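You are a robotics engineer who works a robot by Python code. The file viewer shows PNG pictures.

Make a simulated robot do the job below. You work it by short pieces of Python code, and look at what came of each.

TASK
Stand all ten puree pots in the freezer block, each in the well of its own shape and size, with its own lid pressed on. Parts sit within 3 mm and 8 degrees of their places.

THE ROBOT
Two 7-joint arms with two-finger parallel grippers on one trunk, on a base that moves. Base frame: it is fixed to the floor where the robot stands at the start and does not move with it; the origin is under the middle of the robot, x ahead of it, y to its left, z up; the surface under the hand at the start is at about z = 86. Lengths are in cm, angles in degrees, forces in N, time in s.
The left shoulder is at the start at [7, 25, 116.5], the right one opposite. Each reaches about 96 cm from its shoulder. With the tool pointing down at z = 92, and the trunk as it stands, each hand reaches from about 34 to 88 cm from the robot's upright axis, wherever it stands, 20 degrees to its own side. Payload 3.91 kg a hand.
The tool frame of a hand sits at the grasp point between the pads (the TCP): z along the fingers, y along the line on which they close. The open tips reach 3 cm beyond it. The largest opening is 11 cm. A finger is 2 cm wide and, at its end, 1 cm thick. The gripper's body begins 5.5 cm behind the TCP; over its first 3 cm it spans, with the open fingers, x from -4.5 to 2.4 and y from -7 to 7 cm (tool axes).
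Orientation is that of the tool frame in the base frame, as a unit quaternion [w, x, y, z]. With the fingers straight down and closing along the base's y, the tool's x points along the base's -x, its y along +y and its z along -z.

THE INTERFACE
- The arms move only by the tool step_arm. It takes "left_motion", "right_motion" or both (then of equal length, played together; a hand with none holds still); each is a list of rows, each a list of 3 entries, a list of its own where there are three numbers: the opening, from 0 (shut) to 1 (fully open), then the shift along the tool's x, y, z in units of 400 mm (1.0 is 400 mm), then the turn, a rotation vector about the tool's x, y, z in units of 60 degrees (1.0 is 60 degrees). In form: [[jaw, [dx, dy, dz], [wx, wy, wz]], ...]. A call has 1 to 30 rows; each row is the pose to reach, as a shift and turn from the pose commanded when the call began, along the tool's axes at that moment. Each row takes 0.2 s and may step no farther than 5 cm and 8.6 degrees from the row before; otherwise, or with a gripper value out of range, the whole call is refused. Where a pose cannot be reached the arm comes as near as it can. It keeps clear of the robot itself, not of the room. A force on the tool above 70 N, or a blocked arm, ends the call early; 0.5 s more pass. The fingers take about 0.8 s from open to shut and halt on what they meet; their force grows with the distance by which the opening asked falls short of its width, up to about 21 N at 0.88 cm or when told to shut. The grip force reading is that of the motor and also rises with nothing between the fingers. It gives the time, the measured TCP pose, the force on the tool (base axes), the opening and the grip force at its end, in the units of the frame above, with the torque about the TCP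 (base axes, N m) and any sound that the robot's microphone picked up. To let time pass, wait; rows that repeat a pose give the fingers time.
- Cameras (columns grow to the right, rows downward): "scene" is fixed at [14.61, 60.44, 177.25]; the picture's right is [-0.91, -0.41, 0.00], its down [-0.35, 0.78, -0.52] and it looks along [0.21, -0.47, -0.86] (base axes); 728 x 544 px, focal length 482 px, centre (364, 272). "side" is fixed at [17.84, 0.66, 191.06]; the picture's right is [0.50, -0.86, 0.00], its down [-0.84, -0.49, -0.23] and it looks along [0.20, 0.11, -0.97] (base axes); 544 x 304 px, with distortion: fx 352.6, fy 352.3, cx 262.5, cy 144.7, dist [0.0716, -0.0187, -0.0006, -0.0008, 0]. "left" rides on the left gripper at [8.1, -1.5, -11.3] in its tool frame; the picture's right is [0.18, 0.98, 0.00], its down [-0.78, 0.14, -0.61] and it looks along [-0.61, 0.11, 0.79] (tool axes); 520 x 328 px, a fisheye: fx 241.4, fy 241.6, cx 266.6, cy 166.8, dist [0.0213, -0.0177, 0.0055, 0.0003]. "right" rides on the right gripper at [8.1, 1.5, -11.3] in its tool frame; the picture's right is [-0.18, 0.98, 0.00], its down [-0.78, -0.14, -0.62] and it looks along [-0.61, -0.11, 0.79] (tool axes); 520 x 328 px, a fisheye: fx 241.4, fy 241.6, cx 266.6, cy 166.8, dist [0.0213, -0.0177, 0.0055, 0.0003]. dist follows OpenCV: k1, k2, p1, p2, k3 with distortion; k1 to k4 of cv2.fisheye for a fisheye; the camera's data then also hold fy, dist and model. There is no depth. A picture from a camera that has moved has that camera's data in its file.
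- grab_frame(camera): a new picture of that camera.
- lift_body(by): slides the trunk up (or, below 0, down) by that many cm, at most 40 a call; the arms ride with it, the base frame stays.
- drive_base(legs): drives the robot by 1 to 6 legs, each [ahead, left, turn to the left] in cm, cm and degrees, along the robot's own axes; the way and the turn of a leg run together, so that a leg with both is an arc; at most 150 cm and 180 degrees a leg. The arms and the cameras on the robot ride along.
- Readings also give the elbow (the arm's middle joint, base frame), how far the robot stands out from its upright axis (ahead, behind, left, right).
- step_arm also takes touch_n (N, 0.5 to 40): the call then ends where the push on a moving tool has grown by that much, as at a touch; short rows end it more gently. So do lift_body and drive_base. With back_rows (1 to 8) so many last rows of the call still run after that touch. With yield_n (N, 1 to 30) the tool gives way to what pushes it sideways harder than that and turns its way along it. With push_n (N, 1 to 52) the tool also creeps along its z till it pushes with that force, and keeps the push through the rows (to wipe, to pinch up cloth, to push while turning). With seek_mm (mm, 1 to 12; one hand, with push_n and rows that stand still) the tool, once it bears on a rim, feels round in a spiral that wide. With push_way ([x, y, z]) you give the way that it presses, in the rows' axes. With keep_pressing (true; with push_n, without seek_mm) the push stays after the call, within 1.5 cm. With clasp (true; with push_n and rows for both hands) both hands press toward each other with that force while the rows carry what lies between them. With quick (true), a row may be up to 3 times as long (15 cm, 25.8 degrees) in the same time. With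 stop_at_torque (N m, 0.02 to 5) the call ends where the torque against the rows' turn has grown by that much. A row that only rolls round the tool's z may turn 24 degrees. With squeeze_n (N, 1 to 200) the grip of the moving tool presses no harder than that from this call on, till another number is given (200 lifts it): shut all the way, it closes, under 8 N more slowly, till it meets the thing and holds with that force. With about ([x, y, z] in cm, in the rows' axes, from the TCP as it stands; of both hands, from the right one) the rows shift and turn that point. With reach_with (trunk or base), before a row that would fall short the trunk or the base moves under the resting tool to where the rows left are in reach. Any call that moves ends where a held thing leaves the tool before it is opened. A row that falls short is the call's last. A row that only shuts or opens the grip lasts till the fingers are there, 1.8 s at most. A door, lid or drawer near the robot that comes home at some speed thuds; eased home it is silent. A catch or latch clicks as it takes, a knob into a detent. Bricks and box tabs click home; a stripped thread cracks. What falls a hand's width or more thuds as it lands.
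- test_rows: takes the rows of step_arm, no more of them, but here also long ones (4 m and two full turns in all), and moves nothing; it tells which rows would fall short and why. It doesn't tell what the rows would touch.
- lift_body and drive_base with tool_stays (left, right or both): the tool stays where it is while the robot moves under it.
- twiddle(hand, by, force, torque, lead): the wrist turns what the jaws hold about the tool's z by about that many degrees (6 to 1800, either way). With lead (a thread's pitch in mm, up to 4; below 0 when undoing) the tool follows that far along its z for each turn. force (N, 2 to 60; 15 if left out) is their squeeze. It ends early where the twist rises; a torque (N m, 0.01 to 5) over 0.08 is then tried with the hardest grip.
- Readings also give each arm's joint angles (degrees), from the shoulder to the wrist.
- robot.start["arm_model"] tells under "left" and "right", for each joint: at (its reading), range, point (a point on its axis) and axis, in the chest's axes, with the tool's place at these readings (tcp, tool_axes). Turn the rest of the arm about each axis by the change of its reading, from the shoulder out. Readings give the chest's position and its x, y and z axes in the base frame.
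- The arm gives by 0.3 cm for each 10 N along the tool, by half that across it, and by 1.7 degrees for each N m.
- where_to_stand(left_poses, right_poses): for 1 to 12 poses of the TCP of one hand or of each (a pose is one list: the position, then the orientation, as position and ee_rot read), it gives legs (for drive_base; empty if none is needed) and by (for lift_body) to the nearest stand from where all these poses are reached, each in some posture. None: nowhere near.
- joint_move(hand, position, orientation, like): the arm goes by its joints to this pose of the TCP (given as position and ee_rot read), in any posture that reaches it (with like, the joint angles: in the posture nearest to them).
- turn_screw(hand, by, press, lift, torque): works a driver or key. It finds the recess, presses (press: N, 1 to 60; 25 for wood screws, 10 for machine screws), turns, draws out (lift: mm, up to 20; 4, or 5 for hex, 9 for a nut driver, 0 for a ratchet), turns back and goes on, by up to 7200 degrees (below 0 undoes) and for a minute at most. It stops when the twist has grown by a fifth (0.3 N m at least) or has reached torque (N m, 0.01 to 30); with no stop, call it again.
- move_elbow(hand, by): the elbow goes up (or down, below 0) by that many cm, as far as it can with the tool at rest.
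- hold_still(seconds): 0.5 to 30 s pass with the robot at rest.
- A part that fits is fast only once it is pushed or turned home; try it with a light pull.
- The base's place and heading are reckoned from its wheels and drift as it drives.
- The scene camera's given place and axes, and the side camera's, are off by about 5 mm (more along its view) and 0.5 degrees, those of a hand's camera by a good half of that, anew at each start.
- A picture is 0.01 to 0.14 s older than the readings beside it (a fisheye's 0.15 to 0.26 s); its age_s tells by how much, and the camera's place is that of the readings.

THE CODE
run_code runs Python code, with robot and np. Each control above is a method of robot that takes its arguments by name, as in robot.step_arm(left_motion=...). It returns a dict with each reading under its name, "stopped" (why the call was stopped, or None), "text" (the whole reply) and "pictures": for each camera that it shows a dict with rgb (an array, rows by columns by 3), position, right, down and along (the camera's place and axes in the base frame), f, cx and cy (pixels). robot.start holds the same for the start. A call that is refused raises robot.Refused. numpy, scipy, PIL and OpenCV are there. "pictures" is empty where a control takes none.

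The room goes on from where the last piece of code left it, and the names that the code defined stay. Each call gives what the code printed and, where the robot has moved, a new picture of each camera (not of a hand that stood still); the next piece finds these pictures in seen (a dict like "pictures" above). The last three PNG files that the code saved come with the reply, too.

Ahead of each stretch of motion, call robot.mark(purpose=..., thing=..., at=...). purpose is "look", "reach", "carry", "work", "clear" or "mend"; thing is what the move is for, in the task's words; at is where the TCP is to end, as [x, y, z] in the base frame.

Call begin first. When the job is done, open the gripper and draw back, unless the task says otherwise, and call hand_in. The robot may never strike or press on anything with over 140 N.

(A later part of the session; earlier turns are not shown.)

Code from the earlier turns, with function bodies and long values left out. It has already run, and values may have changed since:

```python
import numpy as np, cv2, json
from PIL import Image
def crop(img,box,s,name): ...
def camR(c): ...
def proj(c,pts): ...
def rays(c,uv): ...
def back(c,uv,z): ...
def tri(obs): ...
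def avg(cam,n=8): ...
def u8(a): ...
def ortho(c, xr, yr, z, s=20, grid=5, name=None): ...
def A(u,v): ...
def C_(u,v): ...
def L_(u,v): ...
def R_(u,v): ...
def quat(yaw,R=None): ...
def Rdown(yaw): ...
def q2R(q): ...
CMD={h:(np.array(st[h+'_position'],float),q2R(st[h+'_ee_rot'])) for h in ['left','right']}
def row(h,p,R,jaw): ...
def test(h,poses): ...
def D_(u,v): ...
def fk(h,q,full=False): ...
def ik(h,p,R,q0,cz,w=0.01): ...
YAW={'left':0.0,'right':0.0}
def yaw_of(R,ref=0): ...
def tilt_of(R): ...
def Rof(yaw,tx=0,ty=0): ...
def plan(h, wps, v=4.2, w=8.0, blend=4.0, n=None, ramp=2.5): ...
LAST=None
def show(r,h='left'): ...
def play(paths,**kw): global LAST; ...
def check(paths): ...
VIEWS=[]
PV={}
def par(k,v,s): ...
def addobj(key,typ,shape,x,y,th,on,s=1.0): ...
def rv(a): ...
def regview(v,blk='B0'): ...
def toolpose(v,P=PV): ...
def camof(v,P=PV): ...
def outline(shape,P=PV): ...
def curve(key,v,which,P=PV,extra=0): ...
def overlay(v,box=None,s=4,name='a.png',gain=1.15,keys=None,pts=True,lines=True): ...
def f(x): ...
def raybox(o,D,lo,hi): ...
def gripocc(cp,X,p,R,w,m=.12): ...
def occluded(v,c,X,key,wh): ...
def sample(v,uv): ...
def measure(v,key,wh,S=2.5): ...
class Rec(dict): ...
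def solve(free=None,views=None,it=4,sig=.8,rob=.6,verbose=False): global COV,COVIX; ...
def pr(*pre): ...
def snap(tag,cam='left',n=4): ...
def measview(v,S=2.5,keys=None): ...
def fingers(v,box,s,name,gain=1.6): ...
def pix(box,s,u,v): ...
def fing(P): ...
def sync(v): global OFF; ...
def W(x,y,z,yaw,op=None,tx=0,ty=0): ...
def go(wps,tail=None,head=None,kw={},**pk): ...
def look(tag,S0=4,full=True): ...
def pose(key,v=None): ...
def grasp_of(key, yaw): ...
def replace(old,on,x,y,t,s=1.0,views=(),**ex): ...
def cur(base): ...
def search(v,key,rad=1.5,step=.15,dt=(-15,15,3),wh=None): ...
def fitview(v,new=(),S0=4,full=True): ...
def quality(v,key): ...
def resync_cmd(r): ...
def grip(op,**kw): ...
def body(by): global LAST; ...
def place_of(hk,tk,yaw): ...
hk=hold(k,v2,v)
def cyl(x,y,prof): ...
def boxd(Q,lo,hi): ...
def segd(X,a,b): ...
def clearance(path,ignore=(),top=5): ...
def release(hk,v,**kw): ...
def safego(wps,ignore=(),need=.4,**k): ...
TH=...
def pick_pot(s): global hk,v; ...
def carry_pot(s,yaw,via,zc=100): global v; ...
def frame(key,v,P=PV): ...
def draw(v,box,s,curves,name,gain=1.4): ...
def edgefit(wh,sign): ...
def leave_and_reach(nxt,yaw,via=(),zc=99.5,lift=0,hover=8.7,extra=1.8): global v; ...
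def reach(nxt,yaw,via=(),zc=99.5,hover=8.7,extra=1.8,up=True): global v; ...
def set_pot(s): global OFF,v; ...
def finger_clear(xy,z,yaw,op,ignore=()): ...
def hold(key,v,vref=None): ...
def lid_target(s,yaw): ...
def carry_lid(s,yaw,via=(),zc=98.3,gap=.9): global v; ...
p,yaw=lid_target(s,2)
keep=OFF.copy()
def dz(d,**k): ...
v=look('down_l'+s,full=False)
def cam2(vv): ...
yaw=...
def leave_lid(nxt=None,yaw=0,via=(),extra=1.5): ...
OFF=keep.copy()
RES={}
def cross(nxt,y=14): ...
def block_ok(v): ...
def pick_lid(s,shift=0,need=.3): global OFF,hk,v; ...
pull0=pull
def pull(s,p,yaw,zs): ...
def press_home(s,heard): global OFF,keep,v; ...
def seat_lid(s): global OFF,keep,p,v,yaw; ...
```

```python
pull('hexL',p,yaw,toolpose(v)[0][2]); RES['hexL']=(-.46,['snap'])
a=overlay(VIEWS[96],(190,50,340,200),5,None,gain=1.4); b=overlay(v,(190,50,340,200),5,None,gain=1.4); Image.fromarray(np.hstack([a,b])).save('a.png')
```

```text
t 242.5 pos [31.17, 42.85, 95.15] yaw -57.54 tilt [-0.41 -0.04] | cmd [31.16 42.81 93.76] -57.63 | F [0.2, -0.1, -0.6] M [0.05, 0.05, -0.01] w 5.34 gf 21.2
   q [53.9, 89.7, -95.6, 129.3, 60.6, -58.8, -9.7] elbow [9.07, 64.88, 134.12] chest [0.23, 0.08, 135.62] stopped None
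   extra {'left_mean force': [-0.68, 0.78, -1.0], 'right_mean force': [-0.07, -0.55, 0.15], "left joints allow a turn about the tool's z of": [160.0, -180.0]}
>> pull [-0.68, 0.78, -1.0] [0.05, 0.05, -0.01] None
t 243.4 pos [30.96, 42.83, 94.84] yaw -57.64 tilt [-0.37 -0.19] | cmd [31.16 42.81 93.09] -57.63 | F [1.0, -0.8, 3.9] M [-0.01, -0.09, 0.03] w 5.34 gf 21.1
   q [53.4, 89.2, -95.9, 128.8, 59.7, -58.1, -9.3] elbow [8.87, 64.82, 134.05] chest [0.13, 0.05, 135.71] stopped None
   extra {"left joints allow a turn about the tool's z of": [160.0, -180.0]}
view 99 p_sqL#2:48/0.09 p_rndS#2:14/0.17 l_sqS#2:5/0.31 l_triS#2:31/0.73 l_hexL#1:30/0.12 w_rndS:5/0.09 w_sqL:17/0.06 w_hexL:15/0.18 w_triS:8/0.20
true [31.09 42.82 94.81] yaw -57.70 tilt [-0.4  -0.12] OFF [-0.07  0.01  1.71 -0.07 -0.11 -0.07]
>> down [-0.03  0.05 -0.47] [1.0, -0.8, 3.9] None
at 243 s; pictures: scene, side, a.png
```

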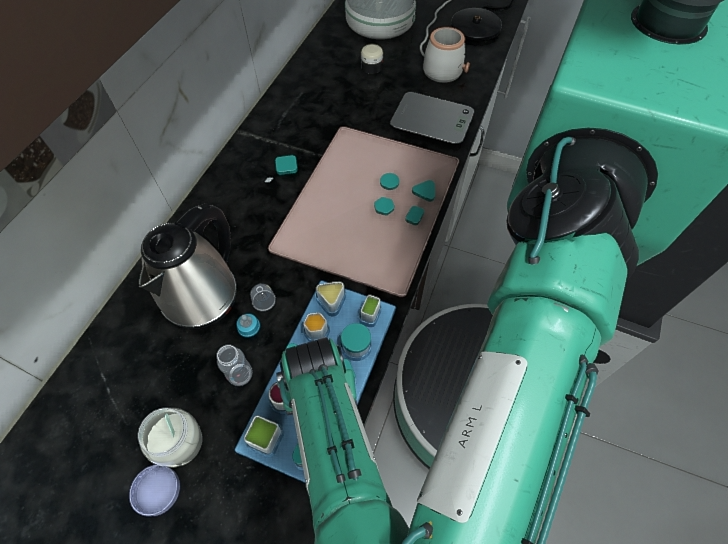

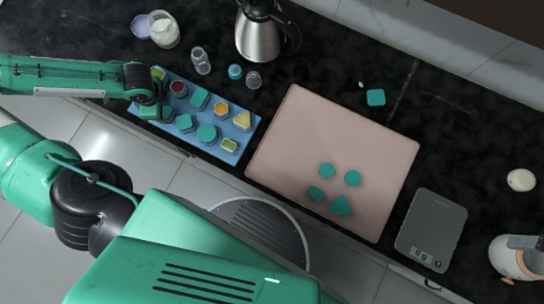

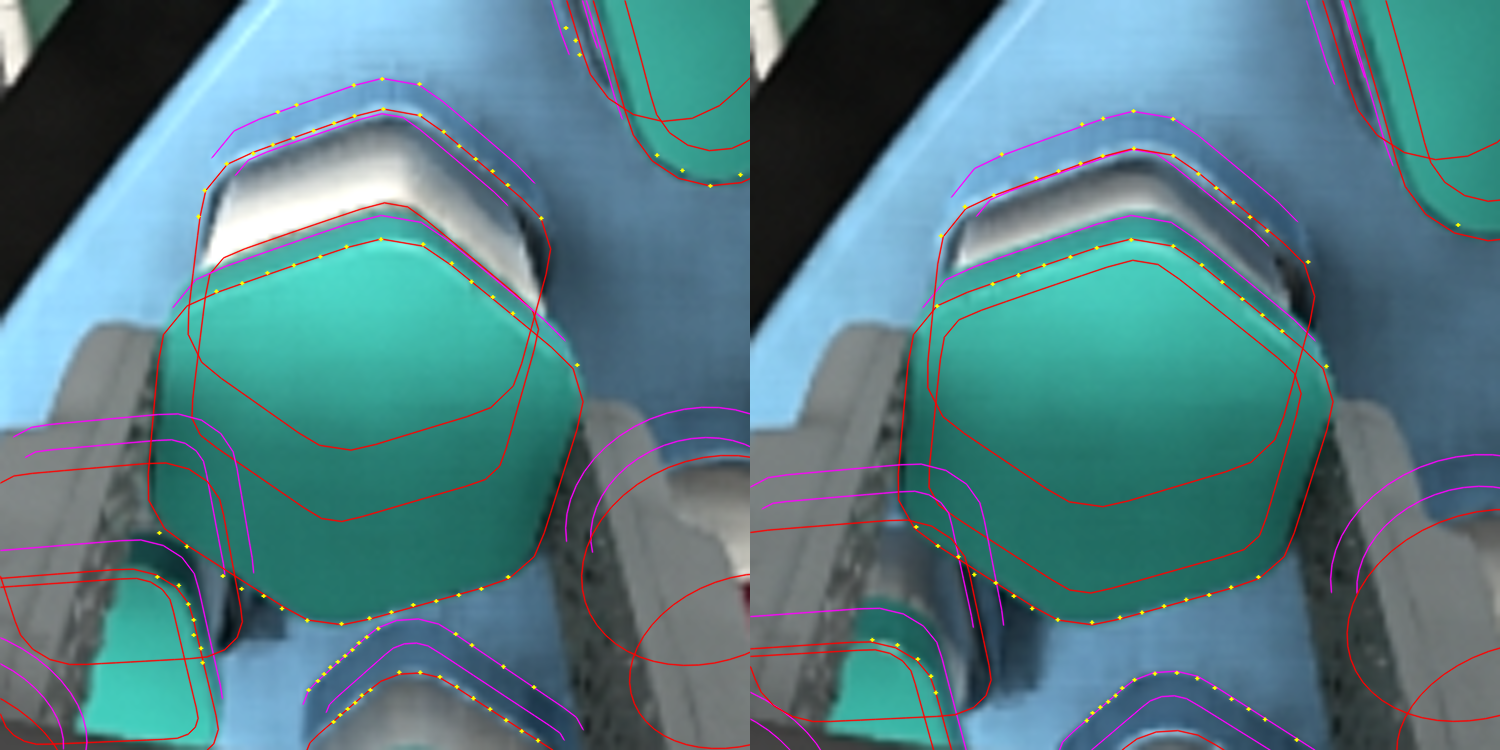

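```python
def press_home(s,heard):
    global v,OFF,keep
    robot.mark(purpose='work',thing=TH[s]+' lid',at=[p[0],p[1],p[2]-.63])
    OFF=keep.copy()
    r=dz(p[2]-1.4-OFF[2]-CMD['left'][0][2],v=.22,ramp=1,kw=dict(touch_n=32))
    v=look('press_l'+s,full=False); d=toolpose(v)[0]-lid_target(s,yaw)[0]; heard.append(r.get('heard')); print('>> press',d.round(2),r['left_ft_force'],heard)
    assert r['stopped'] is None and any(h and 'snap' in h for h in heard) and d[2]<-.42
    pull(s,p,yaw,toolpose(v)[0][2]); RES[s]=(d[2],heard)
leave_lid('l_hexS',-54,cross('l_hexS'))
pick_lid('hexS')
carry_lid('hexS',-27)
assert block_ok(v)
seat_lid('hexS')
```

```text
t 245.0 pos [30.95, 42.79, 94.85] yaw -57.64 tilt [-0.31 -0.09] | cmd [31.16 42.81 93.09] -57.63 | F [-0.3, -0.2, 1.1] M [0.03, -0.01, 0.03] w 6.44 gf 0.1
   q [53.4, 89.2, -95.9, 128.9, 59.7, -58.3, -9.2] elbow [8.87, 64.82, 134.05] chest [0.24, 0.04, 135.69] stopped None
   extra {'left_mean force': [-0.22, 0.28, -0.07], 'right_mean force': [-0.1, 0.07, 0.19], "left joints allow a turn about the tool's z of": [160.0, -180.0]}
released at [-0.03 -0.05  3.91] -0.4 deg from the well
clear: finger-l_hexL#2 1.1@2, finger-p_hexL#2 1.5@2, finger-l_hexS 1.9@17, finger-l_rectS 2.8@17, finger-l_sqS#2 2.9@3 | end q [ 56.   9. -92. 100.  56. -88.  37.] elbow [ 40.  30. 113.]
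t 249.4 pos [40.72, -7.64, 91.77] yaw -54.77 tilt [-0.46  0.11] | cmd [40.92 -7.54 90.33] -54.55 | F [-1.1, -0.5, -0.6] M [0.04, -0.05, 0.01] w 6.14 gf 0.1
   q [55.8, 9.6, -92.4, 100.0, 55.3, -87.9, 36.8] elbow [39.84, 29.48, 113.06] chest [0.37, -0.29, 135.61] stopped None
   extra {"left joints allow a turn about the tool's z of": [220.0, -180.0]}
view 100 l_hexS:47/0.10 l_rndS:13/0.13 l_rectS:45/0.21 l_triL:46/0.18
true [40.76 -7.64 91.81] yaw -54.90 tilt [-0.36  0.07] OFF [-0.17 -0.1   1.47 -0.35 -0.07  0.13]
(47, 0.09944562985257893) (array([40.89234812, -7.51173571]), np.float64(86.32820415849064), np.float64(-54.3858003380825), np.float64(4.531346108768531))
[(2.14, 'l_rectS'), (3.9, 'l_triL')]
t 251.1 pos [40.94, -7.43, 89.32] yaw -53.90 tilt [ 0.2 -0.1] | cmd [41.06 -7.41 87.89] -54.03 | F [0.7, 0.0, 2.0] M [-0.07, -0.01, 0.04] w 6.13 gf 0.0
   q [54.2, 9.5, -93.4, 97.5, 53.4, -86.1, 36.5] elbow [39.17, 29.62, 112.4] chest [0.36, -0.29, 135.61] stopped None
   extra {"left joints allow a turn about the tool's z of": [220.0, -180.0]}
view 101 l_hexS:47/0.18 l_rectS:47/0.16 l_triL:39/0.19
true [40.95 -7.32 89.56] yaw -53.90 tilt [ 0.16 -0.07] OFF [-0.11  0.09  1.66  0.13  0.09  0.05]
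t 252.0 pos [40.96, -7.43, 89.31] yaw -54.10 tilt [0. 0.] | cmd [41.06 -7.41 87.89] -54.03 | F [0.1, -2.7, 2.2] M [-0.03, -0.06, -0.05] w 4.52 gf 20.6
   q [54.2, 9.6, -93.4, 97.5, 53.5, -85.9, 36.2] elbow [39.3, 30.1, 112.57] chest [0.35, -0.32, 135.61] stopped None
   extra {'left_mean force': [-0.24, -0.97, 2.22], 'right_mean force': [0.1, 0.12, -0.05], "left joints allow a turn about the tool's z of": [220.0, -180.0]}
width expected 4.53
view 102 l_hexS#1:29/0.20 l_rectS:47/0.14 l_triL:37/0.12
true [40.94 -7.37 89.37] yaw -54.11 tilt [-0.01  0.01] OFF [-0.11  0.04  1.48 -0.07 -0.08  0.13]
l_hexS#1.x=0.17(0.04)  l_hexS#1.y=-0.01(0.03)  l_hexS#1.t=89.98(0.39)  l_hexS#1.z=-3.13(0.06)  l_hexS#1.u=0.07(0.47)  l_hexS#1.v=-0.61(0.64)
[(0.86, 'p_triL#3'), (1.68, 'l_rectL#2')]
clear: held-p_hexS#2 0.9@14, finger-p_hexS#2 1.1@14, finger-p_triL#3 1.7@14, finger-l_rectL#2 2.3@14, held-p_triL#3 2.4@14 | end q [ 53.  64. -83. 126.  61. -78.  37.] elbow [ 23.  60. 124.]
t 255.9 pos [40.28, 28.44, 96.05] yaw -27.41 tilt [ 0.45 -0.11] | cmd [40.38 28.5  94.69] -27.30 | F [-0.5, 0.8, -0.4] M [0.01, -0.01, 0.03] w 4.52 gf 20.9
   q [52.2, 63.6, -83.1, 125.4, 60.0, -78.3, 36.7] elbow [22.64, 59.66, 123.63] chest [0.42, 0.03, 135.69] stopped None
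   extra {"left joints allow a turn about the tool's z of": [210.0, -140.0]}
view 103 p_triL#3:26/0.10 p_rectS#2:48/0.10 p_sqL#2:27/0.07 p_rndS#2:48/0.07 l_rndL#2:27/0.98 l_hexS#1:31/0.26 l_rndS:34/0.13 l_rectL#2:46/0.22 l_rectS:47/0.22 l_triL:22/0.11 w_triL:17/0.09 w_hexS:18/0.10 w_rectL:13/0.08 w_rndS:23/0.09 w_sqL:14/0.09 w_rectS:21/0.09
true [40.32 28.53 96.12] yaw -27.43 tilt [ 0.49 -0.11] OFF [-0.06  0.02  1.43 -0.12  0.41  0.02]
l_hexS#1.x=0.14(0.04)  l_hexS#1.y=0.01(0.02)  l_hexS#1.t=89.99(0.38)  l_hexS#1.z=-3.09(0.06)  l_hexS#1.u=-0.07(0.44)  l_hexS#1.v=-0.94(0.58)
to go [-0.03 -0.02 -0.89] yaw -27.39
block inliers 362 of 393 pose fix [0.   0.09 0.05]
t 257.7 pos [40.34, 28.56, 94.75] yaw -27.29 tilt [-0.47 -0.  ] | cmd [40.35 28.48 93.22] -27.27 | F [-0.2, 0.1, 2.9] M [0.06, -0.01, 0.01] w 4.52 gf 20.7
   q [50.9, 63.4, -83.4, 124.1, 59.2, -76.1, 36.0] elbow [22.17, 59.85, 123.87] chest [0.42, 0.03, 135.69] stopped None
   extra {"left joints allow a turn about the tool's z of": [210.0, -140.0]}
view 104 p_triL#3:24/0.11 p_rectS#2:48/0.14 p_sqL#2:15/0.12 p_rndS#2:48/0.06 l_sqS#2:7/0.96 l_rndL#2:25/0.65 l_hexS#1:31/0.24 l_rndS:34/0.14 l_rectL#2:45/0.12 l_rectS:47/0.19 l_triL:20/0.13 w_triL:16/0.05 w_hexS:15/0.07 w_rectL:13/0.06 w_rndS:22/0.07 w_sqL:10/0.05 w_rectS:21/0.07
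true [40.38 28.43 94.86] yaw -27.41 tilt [-0.42 -0.04] OFF [ 0.03 -0.05  1.64 -0.14 -0.01 -0.02]
>> on [ 0.11 -0.06 -0.4 ] [-0.2, 0.1, 2.9] None
t 258.9 pos [40.35, 28.58, 94.59] yaw -27.41 tilt [-0.19 -0.31] | cmd [40.35 28.48 92.4 ] -27.27 | F [-0.5, 3.0, 20.4] M [0.18, 0.04, -0.01] w 4.52 gf 20.7
   q [50.7, 63.2, -83.4, 123.7, 58.9, -76.1, 35.9] elbow [22.16, 60.09, 123.44] chest [0.07, -0.19, 135.77] stopped None
   extra {"left joints allow a turn about the tool's z of": [210.0, -140.0], 'heard': 'snap'}
view 105 p_triL#3:22/0.18 p_rectS#2:48/0.09 p_sqL#2:15/0.08 p_rndS#2:48/0.06 l_sqS#2:7/0.99 l_rndL#2:26/0.81 l_hexS#1:32/0.25 l_rndS:34/0.14 l_rectL#2:47/0.19 l_rectS:44/0.20 l_triL:16/0.16 w_triL:17/0.08 w_hexS:16/0.11 w_rectL:13/0.05 w_rndS:22/0.11 w_sqL:10/0.07 w_rectS:22/0.08
true [40.3 28.5 94.6] yaw -27.40 tilt [-0.21 -0.25] OFF [-0.05  0.03  2.2  -0.13  0.2  -0.23]
>> press [ 0.03  0.01 -0.65] [-0.5, 3.0, 20.4] [None, 'snap']
t 260.2 pos [40.22, 28.57, 95.1] yaw -27.29 tilt [-0.36 -0.03] | cmd [40.29 28.55 93.62] -27.27 | F [0.1, -0.1, -0.3] M [-0.02, 0.01, -0.01] w 4.52 gf 21.2
   q [50.9, 63.7, -83.0, 124.4, 59.6, -76.4, 35.9] elbow [22.29, 60.18, 123.38] chest [0.22, -0.08, 135.61] stopped None
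   extra {'left_mean force': [0.18, -0.11, -0.25], 'right_mean force': [0.07, -0.14, 0.26], "left joints allow a turn about the tool's z of": [210.0, -140.0]}
>> pull [0.18, -0.11, -0.25] [-0.02, 0.01, -0.01] None
t 260.9 pos [40.24, 28.55, 94.62] yaw -27.41 tilt [-0.36 -0.03] | cmd [40.29 28.55 92.95] -27.27 | F [-0.5, 0.7, 3.9] M [0.05, -0.05, 0.03] w 4.52 gf 20.7
   q [50.5, 63.4, -83.2, 124.0, 59.0, -76.1, 36.0] elbow [22.36, 60.61, 123.11] chest [0.18, -0.08, 135.62] stopped None
   extra {"left joints allow a turn about the tool's z of": [210.0, -140.0]}
view 106 p_triL#3:23/0.10 p_rectS#2:48/0.14 p_sqL#2:16/0.10 p_rndS#2:48/0.08 l_rndL#2:25/0.66 l_hexS#1:31/0.24 l_rndS:33/0.16 l_rectL#2:46/0.22 l_rectS:47/0.23 l_triL:20/0.14 w_triL:15/0.03 w_hexS:15/0.12 w_rectL:14/0.08 w_rndS:22/0.07 w_sqL:10/0.11 w_rectS:20/0.10
true [40.24 28.57 94.8 ] yaw -27.40 tilt [-0.43 -0.08] OFF [-0.05  0.02  1.85 -0.13 -0.02 -0.06]
>> down [-0.02  0.07 -0.45] [-0.5, 0.7, 3.9] None
at 261 s; pictures: scene, left, side, b.png, a.png
```

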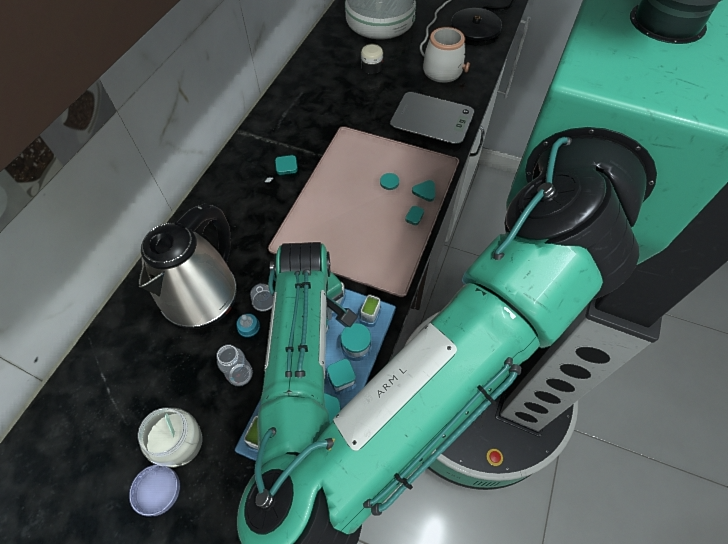

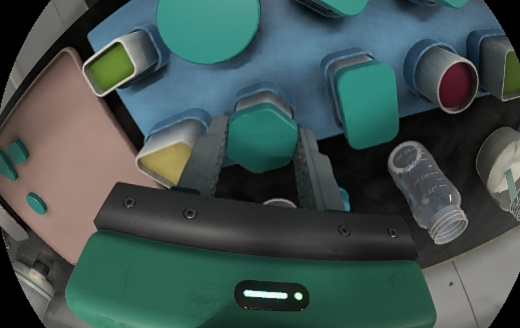

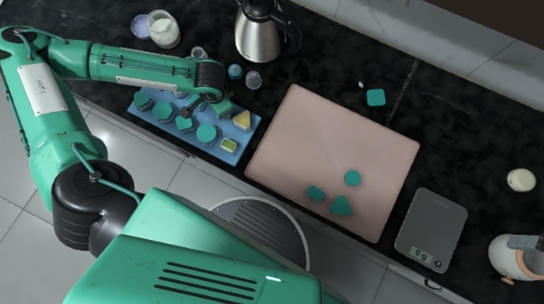

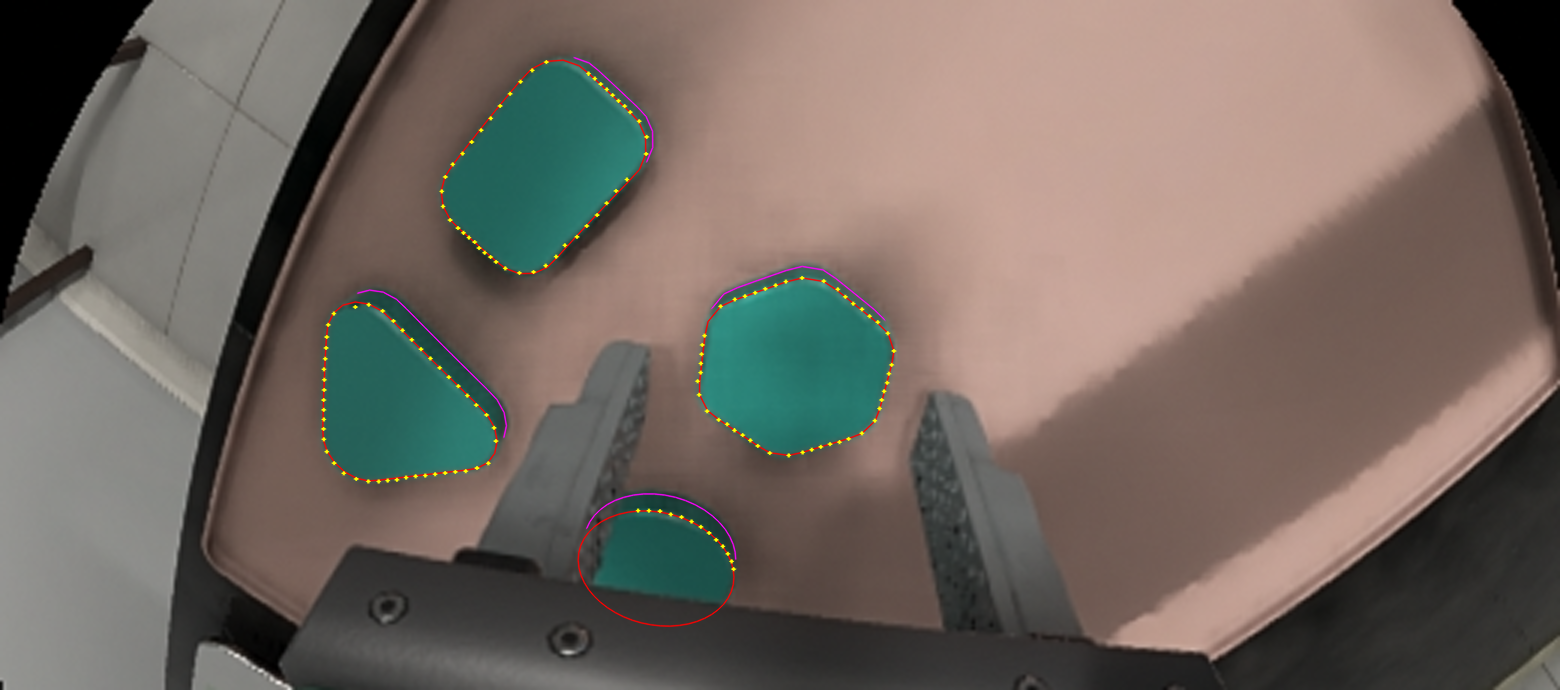

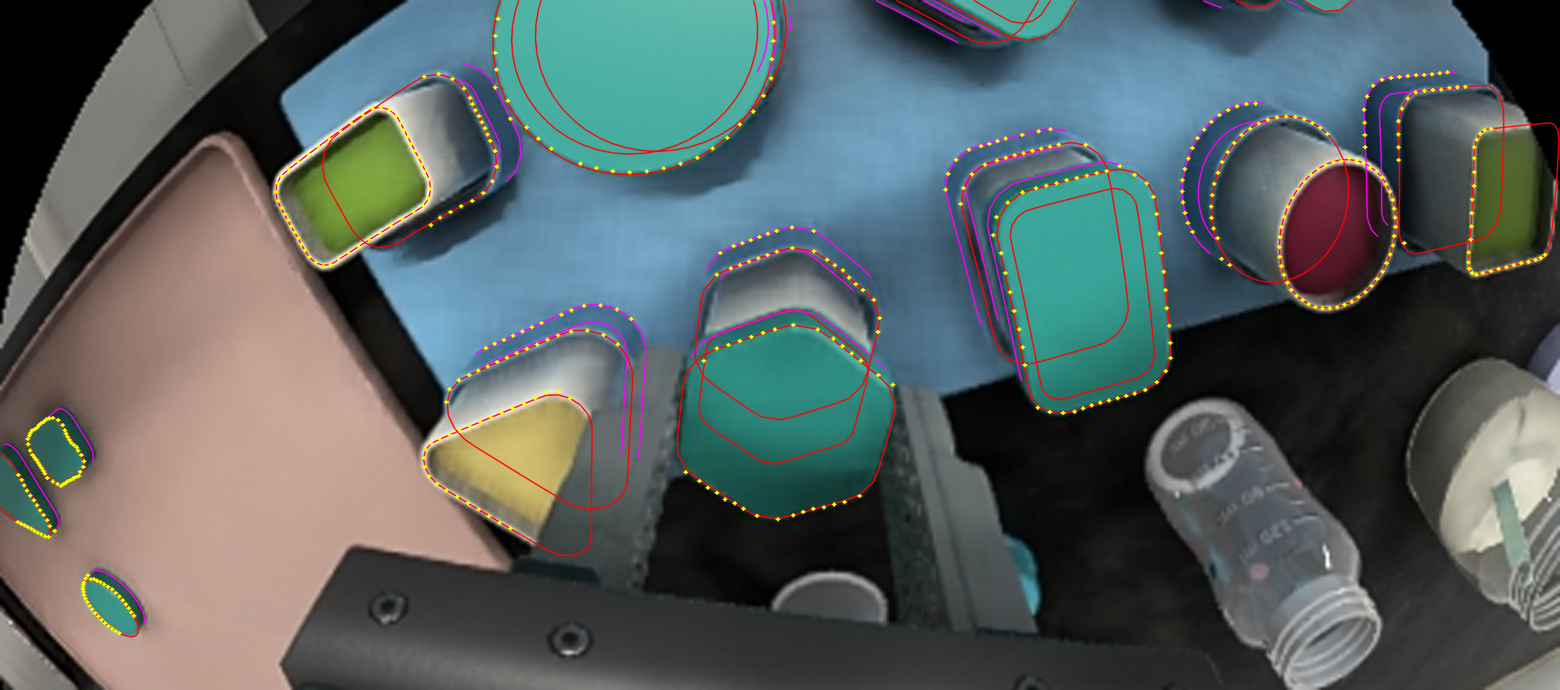

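```python
leave_lid('l_rndS',-35,cross('l_rndS'))
pick_lid('rndS')
carry_lid('rndS',-48)
assert block_ok(v)
seat_lid('rndS')
```

```text
t 261.9 pos [40.27, 28.56, 94.63] yaw -27.41 tilt [-0.36 -0.03] | cmd [40.29 28.55 92.95] -27.27 | F [0.0, -1.0, -0.6] M [0.0, 0.0, 0.02] w 5.61 gf 0.1
   q [50.5, 63.4, -83.1, 124.0, 59.1, -76.1, 35.9] elbow [22.28, 60.36, 123.23] chest [0.2, -0.09, 135.61] stopped None
   extra {'left_mean force': [-0.14, -0.1, -0.12], 'right_mean force': [-0.06, -0.07, 0.02], "left joints allow a turn about the tool's z of": [210.0, -140.0]}
released at [ 0.03 -0.04  3.93] -0.2 deg from the well
clear: finger-l_hexS#2 0.9@2, finger-p_hexS#2 1.3@2, finger-p_triL#3 1.4@2, finger-l_rndS 1.8@15, finger-l_triL 4.0@15 | end q [ 55.  -2. -89.  87.  55. -89.  54.] elbow [ 40.  22. 112.]
t 265.4 pos [42.62, -15.22, 91.72] yaw -34.66 tilt [-0.4  -0.12] | cmd [ 42.76 -15.27  90.38] -34.88 | F [-0.5, -0.6, 0.4] M [0.01, -0.01, 0.0] w 6.33 gf 0.1
   q [53.7, -1.4, -88.6, 86.9, 53.4, -89.6, 53.1] elbow [39.22, 22.12, 112.14] chest [0.29, -0.3, 135.68] stopped None
   extra {"left joints allow a turn about the tool's z of": [230.0, -140.0]}
view 107 l_rndS:41/0.12 l_triL:28/0.18
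true [ 42.64 -15.17  91.75] yaw -34.69 tilt [-0.4  -0.12] OFF [-0.12  0.1   1.37  0.19  0.01 -0.1 ]
(38, 0.11961913413497627) (array([ 42.69037689, -15.24322101]), np.float64(86.3077423272446), -35, np.float64(4.781901975480032))
[(3.63, 'l_triL'), (8.95, 'trayrim')]
t 267.3 pos [42.73, -15.35, 89.48] yaw -35.17 tilt [0.14 0.07] | cmd [ 42.81 -15.34  87.98] -35.06 | F [-0.1, 0.4, -0.5] M [0.0, 0.02, 0.01] w 6.31 gf 0.0
   q [52.8, -2.1, -90.3, 83.6, 52.9, -87.1, 51.6] elbow [38.78, 21.72, 111.7] chest [0.35, -0.23, 135.72] stopped None
   extra {"left joints allow a turn about the tool's z of": [230.0, -140.0]}
view 108 l_rndS:45/0.19 l_triL:28/0.20
true [ 42.79 -15.35  89.41] yaw -35.26 tilt [0.14 0.07] OFF [-0.02 -0.01  1.43 -0.19  0.15 -0.03]
t 269.2 pos [42.75, -15.19, 89.42] yaw -35.17 tilt [0.21 0.29] | cmd [ 42.81 -15.34  87.98] -35.06 | F [-0.1, 0.2, 0.6] M [0.01, 0.01, 0.01] w 4.7 gf 21.0
   q [52.8, -2.0, -90.2, 83.6, 53.0, -87.3, 51.5] elbow [38.78, 21.72, 111.7] chest [0.36, -0.25, 135.71] stopped None
   extra {'left_mean force': [-0.04, 0.23, 0.13], 'right_mean force': [0.01, -0.08, 0.06], "left joints allow a turn about the tool's z of": [230.0, -140.0]}
width expected 4.78
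view 109 l_rndS#1:35/0.15 l_triL:27/0.22
true [ 42.78 -15.36  89.41] yaw -35.15 tilt [0.24 0.28] OFF [-0.03 -0.02  1.43 -0.08  0.25  0.18]
l_rndS#1.x=-0.12(0.04)  l_rndS#1.y=0.03(0.02)  l_rndS#1.t=29.14(9.82)  l_rndS#1.z=-3.04(0.06)  l_rndS#1.u=-0.05(0.46)  l_rndS#1.v=-0.17(0.67)
[(2.07, 'l_rectL#2'), (2.19, 'p_sqL#2')]
clear: held-p_rndS#2 0.9@19, finger-p_rndS#2 1.0@19, finger-l_rectL#2 2.5@19, finger-p_sqL#2 2.6@19, held-l_hexS#2 2.8@13 | end q [ 53.  82. -85. 120.  69. -66.  -6.] elbow [ 14.  64. 131.]
t 274.2 pos [39.85, 43.15, 96.26] yaw -48.05 tilt [-0.09 -0.21] | cmd [39.8  43.19 94.64] -47.92 | F [-1.4, -0.6, 0.0] M [0.02, 0.0, 0.0] w 4.7 gf 21.4
   q [51.6, 81.3, -83.2, 119.1, 68.5, -65.8, -6.0] elbow [13.32, 64.31, 130.88] chest [0.26, 0.0, 135.86] stopped None
   extra {"left joints allow a turn about the tool's z of": [160.0, -180.0]}
view 110 p_sqL#2:48/0.09 l_sqS#2:48/0.39 l_rndL#2:28/0.29 l_rndS#1:32/0.17 l_hexL#2:37/0.38 l_rectL#2:13/0.22 w_hexS:5/0.34 w_rndS:21/0.11 w_sqL:18/0.13 w_rndL:14/0.19 w_sqS:13/0.16 w_hexL:7/0.12
true [39.88 43.28 96.19] yaw -48.06 tilt [-0.01 -0.27] OFF [ 0.09  0.09  1.55 -0.14  0.24 -0.09]
l_rndS#1.x=-0.13(0.04)  l_rndS#1.y=0.03(0.02)  l_rndS#1.t=30.93(7.39)  l_rndS#1.z=-3.03(0.06)  l_rndS#1.u=0.02(0.44)  l_rndS#1.v=-0.32(0.56)
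to go [-0.11 -0.12 -1.03] yaw -48
block inliers 238 of 268 pose fix [ 0.02  0.13 -0.05]
t 276.0 pos [39.7, 43.09, 94.81] yaw -47.80 tilt [0.05 0.1 ] | cmd [39.69 43.07 93.03] -47.78 | F [0.3, 4.6, 5.4] M [0.18, -0.05, 0.0] w 4.7 gf 20.7
   q [50.3, 80.3, -83.8, 118.0, 67.2, -64.7, -5.2] elbow [14.11, 64.19, 130.25] chest [0.21, -0.01, 135.87] stopped None
   extra {"left joints allow a turn about the tool's z of": [160.0, -170.0]}
view 111 p_sqL#2:46/0.20 l_sqS#2:47/0.30 l_rndL#2:22/0.13 l_rndS#1:33/0.14 l_hexL#2:35/0.31 l_rectL#2:6/0.52 w_rectL:9/0.60 w_rndS:16/0.21 w_sqL:16/0.08 w_rndL:13/0.22 w_sqS:9/0.44 w_hexL:6/0.03
true [39.69 43.1  94.75] yaw -47.77 tilt [0.   0.08] OFF [ 0.01  0.04  1.72  0.01  0.24 -0.01]
>> on [-0.09 -0.06 -0.41] [0.3, 4.6, 5.4] None
t 277.2 pos [39.71, 43.09, 94.41] yaw -47.90 tilt [0.2  0.16] | cmd [39.69 43.07 92.21] -47.78 | F [-1.9, 3.5, 20.3] M [0.16, 0.12, -0.03] w 4.7 gf 21.1
   q [50.0, 79.9, -83.8, 117.4, 67.0, -64.4, -5.3] elbow [14.47, 63.85, 130.1] chest [0.12, 0.04, 135.75] stopped None
   extra {"left joints allow a turn about the tool's z of": [160.0, -180.0], 'heard': 'snap'}
view 112 p_sqL#2:46/0.13 l_sqS#2:47/0.33 l_rndL#2:21/0.11 l_rndS#1:32/0.57 l_hexL#2:35/0.27 l_rectL#2:5/0.53 w_rectL:8/0.84 w_rndS:16/0.23 w_sqL:17/0.08 w_rndL:11/0.51 w_sqS:9/0.40 w_hexL:5/0.05
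true [39.71 43.11 94.48] yaw -47.87 tilt [0.28 0.08] OFF [ 0.02  0.04  2.27 -0.09  0.51 -0.01]
>> press [-0.03 -0.09 -0.7 ] [-1.9, 3.5, 20.3] [None, 'snap']
t 278.5 pos [39.68, 43.13, 94.88] yaw -47.80 tilt [-0.05 -0.1 ] | cmd [39.62 43.16 93.38] -47.78 | F [3.0, 1.2, 0.0] M [0.17, -0.17, 0.02] w 4.7 gf 20.9
   q [50.1, 80.6, -83.5, 118.3, 67.1, -64.5, -5.2] elbow [13.67, 64.12, 130.68] chest [0.28, 0.04, 135.79] stopped None
   extra {'left_mean force': [2.1, 1.92, -0.72], 'right_mean force': [0.23, -0.13, 0.01], "left joints allow a turn about the tool's z of": [160.0, -180.0]}
>> pull [2.1, 1.92, -0.72] [0.17, -0.17, 0.02] None
t 279.2 pos [39.64, 43.11, 94.5] yaw -47.65 tilt [-0.05 -0.1 ] | cmd [39.62 43.16 92.71] -47.78 | F [1.3, 1.7, 6.2] M [0.1, -0.06, 0.02] w 4.7 gf 21.9
   q [49.7, 80.3, -83.6, 117.8, 66.9, -64.1, -5.2] elbow [13.61, 64.24, 130.46] chest [0.24, 0.02, 135.8] stopped None
   extra {"left joints allow a turn about the tool's z of": [160.0, -180.0]}
view 113 p_sqL#2:46/0.19 l_sqS#2:48/0.34 l_rndL#2:21/0.11 l_rndS#1:34/1.26 l_hexL#2:37/0.36 w_rectL:8/0.73 w_rndS:17/0.13 w_sqL:14/0.13 w_rndL:10/0.30 w_sqS:8/0.42 w_hexL:7/0.03
true [39.65 43.17 94.61] yaw -47.78 tilt [-0.09 -0.1 ] OFF [ 0.03  0.01  1.9  -0.01  0.15 -0.19]
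>> down [-0.07 -0.05 -0.56] [1.3, 1.7, 6.2] None
at 279 s; pictures: scene, left, side, b.png, a.png
```

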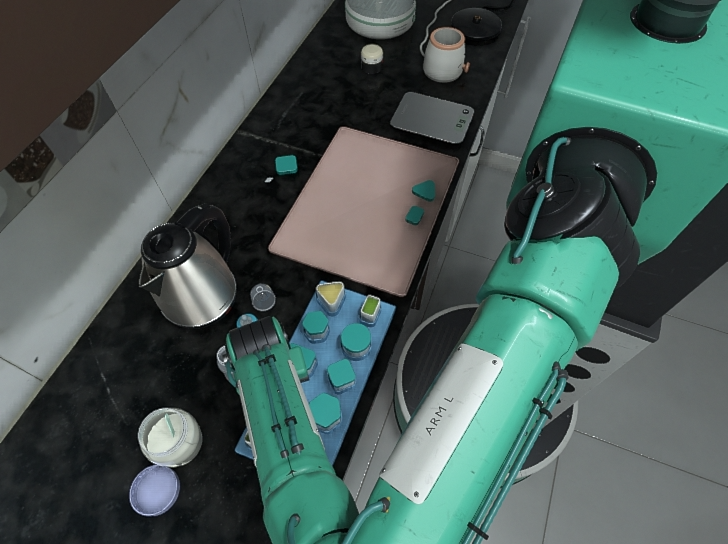

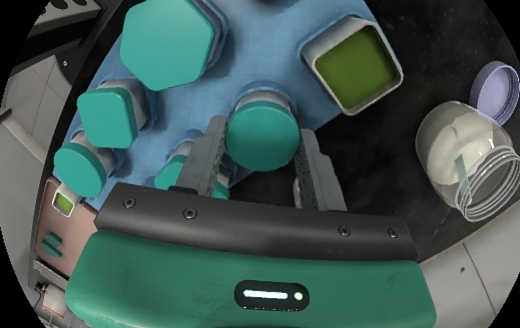

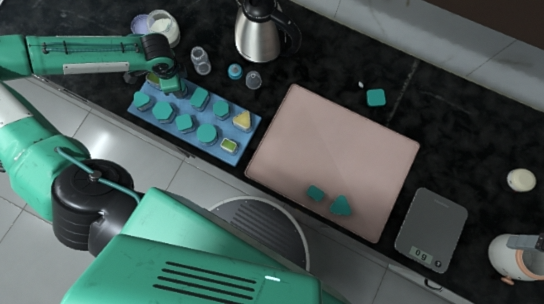

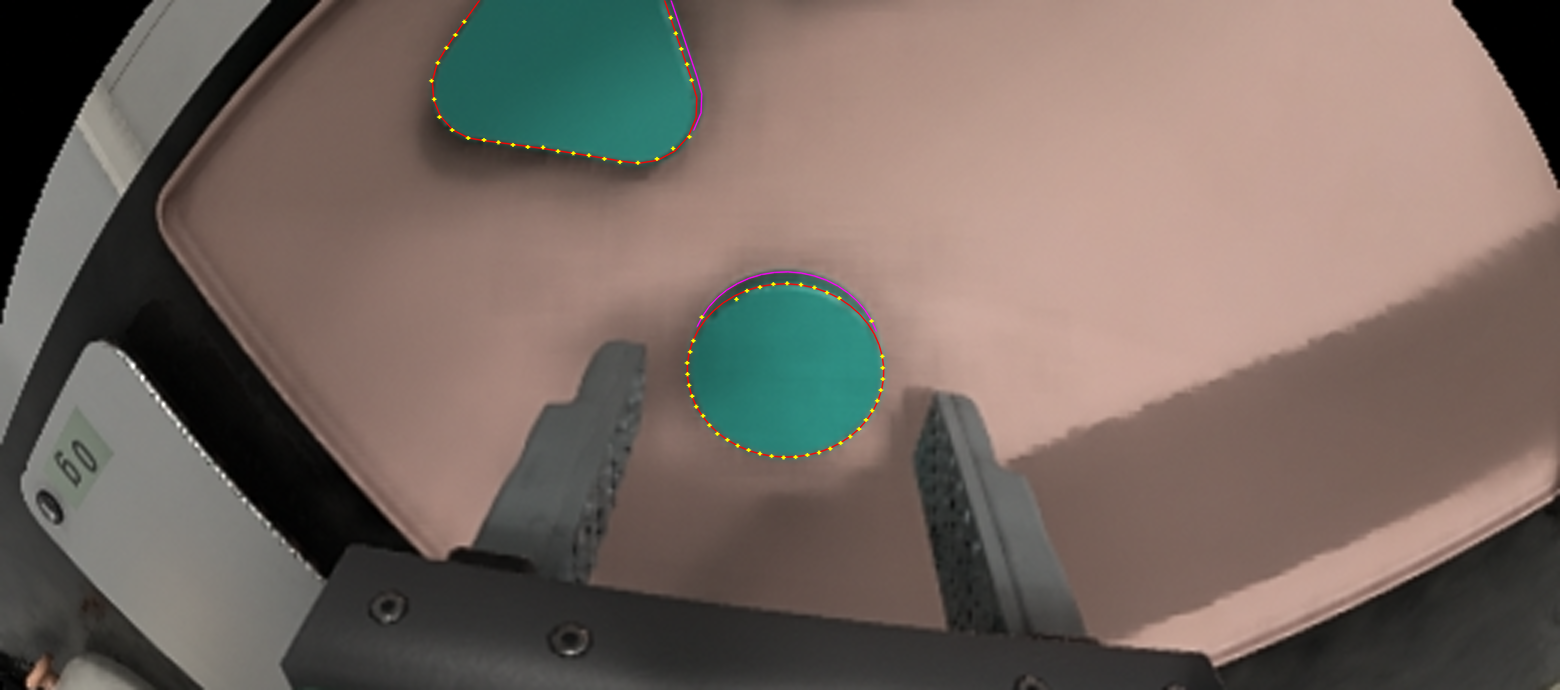

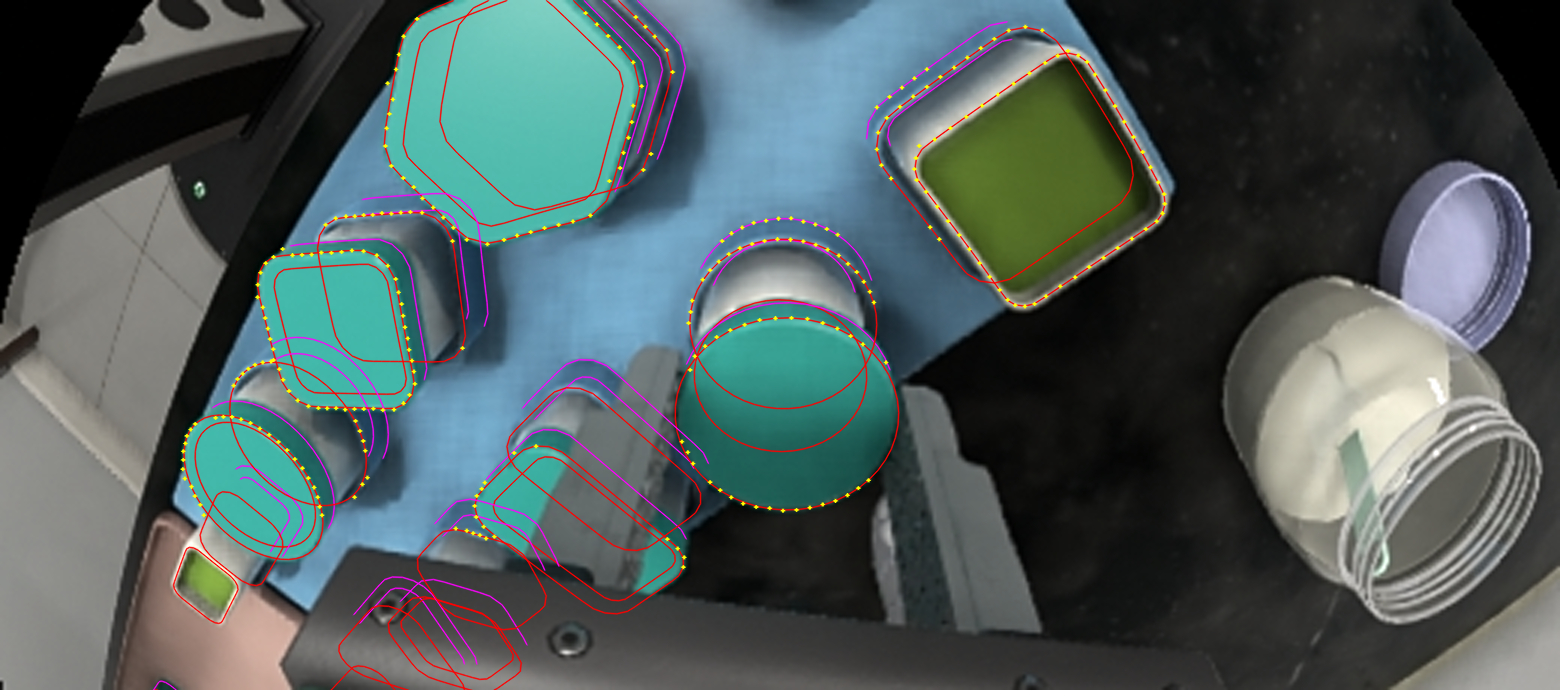

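```python
xy,z,yw,wd=grasp_of('l_sqL',-56)
tx=test('left',[[41,24,98-OFF[2],-50],[*xy,95-OFF[2],yw],[*xy,z+2.8-OFF[2],yw]]); print(tx); assert tx.startswith('every')
leave_lid('l_sqL',-56,[(42.5,24)])
pick_lid('sqL')
carry_lid('sqL',-87,[(42,24)])
assert block_ok(v)
seat_lid('sqL')
```

```text
every row is in reach
t 280.2 pos [39.6, 43.12, 94.54] yaw -47.80 tilt [0. 0.] | cmd [39.62 43.16 92.71] -47.78 | F [0.1, -0.4, -0.1] M [-0.01, 0.0, 0.0] w 5.81 gf 0.1
   q [49.7, 80.3, -83.6, 117.8, 66.9, -64.2, -5.3] elbow [13.61, 64.24, 130.46] chest [0.23, -0.0, 135.79] stopped None
   extra {'left_mean force': [-0.01, 0.21, -0.45], 'right_mean force': [-0.08, 0.09, -0.02], "left joints allow a turn about the tool's z of": [160.0, -180.0]}
released at [-0.03 -0.1   3.83] -0.0 deg from the well
clear: finger-l_rndS#2 1.0@2, finger-p_rndS#2 1.3@2, finger-l_sqL 1.8@19, finger-l_rectL#2 2.7@3, finger-p_rectL#2 2.9@3 | end q [ 65. -12. -82.  33.  66. -77. -10.] elbow [ 43.  15. 120.]
t 285.1 pos [68.8, -9.97, 91.21] yaw -55.79 tilt [-0.2   0.11] | cmd [ 68.82 -10.1   89.86] -55.87 | F [0.0, 0.1, -0.3] M [0.01, 0.02, 0.01] w 6.7 gf 0.1
   q [65.0, -11.8, -81.3, 33.5, 65.0, -76.9, -9.6] elbow [42.27, 15.03, 119.64] chest [0.43, -0.26, 135.76] stopped None
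   extra {"left joints allow a turn about the tool's z of": [160.0, -190.0]}
view 114 l_sqL:48/0.14
true [ 68.8  -10.12  91.21] yaw -55.83 tilt [-0.27  0.11] OFF [-0.02 -0.02  1.35  0.04 -0.04  0.02]
(46, 0.1408216944828971) (array([ 68.90757149, -10.00701499]), np.float64(85.90004988965295), np.float64(-55.99469832086854), np.float64(5.178473832726448))
[(10.31, 'wall'), (13.81, 'trayrim')]
t 286.8 pos [68.69, -9.95, 89.09] yaw -55.79 tilt [-0.15  0.21] | cmd [68.93 -9.99 87.59] -56.04 | F [0.5, -0.6, 0.6] M [-0.01, -0.01, 0.0] w 6.7 gf 0.1
   q [63.7, -14.5, -81.0, 26.8, 64.5, -74.1, -12.9] elbow [41.18, 13.24, 119.21] chest [0.42, -0.29, 135.76] stopped None
   extra {"left joints allow a turn about the tool's z of": [160.0, -190.0]}
view 115 l_sqL:45/0.20
true [ 68.88 -10.    89.  ] yaw -55.77 tilt [-0.09  0.15] OFF [-0.05 -0.01  1.41  0.27 -0.13  0.17]
t 287.8 pos [68.73, -9.97, 89.1] yaw -55.79 tilt [0.16 0.3 ] | cmd [68.93 -9.99 87.59] -56.04 | F [0.5, 0.0, 1.9] M [-0.06, -0.03, -0.02] w 5.13 gf 21.7
   q [63.8, -15.0, -80.9, 25.8, 64.6, -74.2, -13.5] elbow [41.37, 12.77, 119.26] chest [0.4, -0.28, 135.76] stopped None
   extra {'left_mean force': [-0.1, 0.12, 0.47], 'right_mean force': [-0.08, -0.02, -0.02], "left joints allow a turn about the tool's z of": [160.0, -190.0]}
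width expected 5.18
view 116 l_sqL#1:28/0.11
true [68.86 -9.99 89.02] yaw -55.80 tilt [0.12 0.21] OFF [-0.07 -0.    1.43  0.24  0.09  0.23]
l_sqL#1.x=0.01(0.04)  l_sqL#1.y=-0.00(0.03)  l_sqL#1.t=89.91(0.37)  l_sqL#1.z=-3.03(0.05)  l_sqL#1.u=0.01(0.45)  l_sqL#1.v=-0.07(0.54)
[(2.38, 'l_triS#2'), (2.75, 'p_triS#2')]
clear: held-p_sqL#2 0.9@22, finger-p_sqL#2 1.0@22, held-l_rndS#2 2.0@22, held-p_rndS#2 2.3@22, held-l_hexS#2 2.8@15 | end q [ 53.  88. -86. 113.  75. -61. -58.] elbow [ 10.  65. 133.]
t 293.3 pos [39.39, 50.59, 96.17] yaw -87.41 tilt [ 0.08 -0.08] | cmd [39.39 50.77 94.62] -87.63 | F [-0.1, 0.1, -0.3] M [0.01, -0.01, 0.05] w 5.13 gf 21.2
   q [51.4, 87.5, -83.9, 113.1, 74.3, -61.0, -57.9] elbow [9.99, 64.93, 133.69] chest [0.23, -0.09, 135.66] stopped None
   extra {"left joints allow a turn about the tool's z of": [110.0, -230.0]}
view 117 l_triS#2:35/0.74 l_rndS#2:14/0.17 l_hexL#2:12/0.37 l_sqL#1:24/0.15 w_sqL:7/0.29 w_hexL:7/0.12 w_triS:21/0.32
true [39.26 50.84 96.2 ] yaw -87.47 tilt [ 0.14 -0.04] OFF [-0.14  0.07  1.58  0.16  0.22  0.2 ]
l_sqL#1.x=-0.00(0.04)  l_sqL#1.y=0.00(0.02)  l_sqL#1.t=89.86(0.35)  l_sqL#1.z=-3.03(0.05)  l_sqL#1.u=0.06(0.42)  l_sqL#1.v=-0.03(0.50)
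to go [ 0.06 -0.08 -1.05] yaw -87.34
block inliers 76 of 101 pose fix [-0.06  0.19  0.04]
Traceback (most recent call last):
  File "code56", line 7, in <module>
    assert block_ok(v)
           ~~~~~~~~^^^
AssertionError
at 293 s; pictures: scene, left, side, b.png, a.png
```

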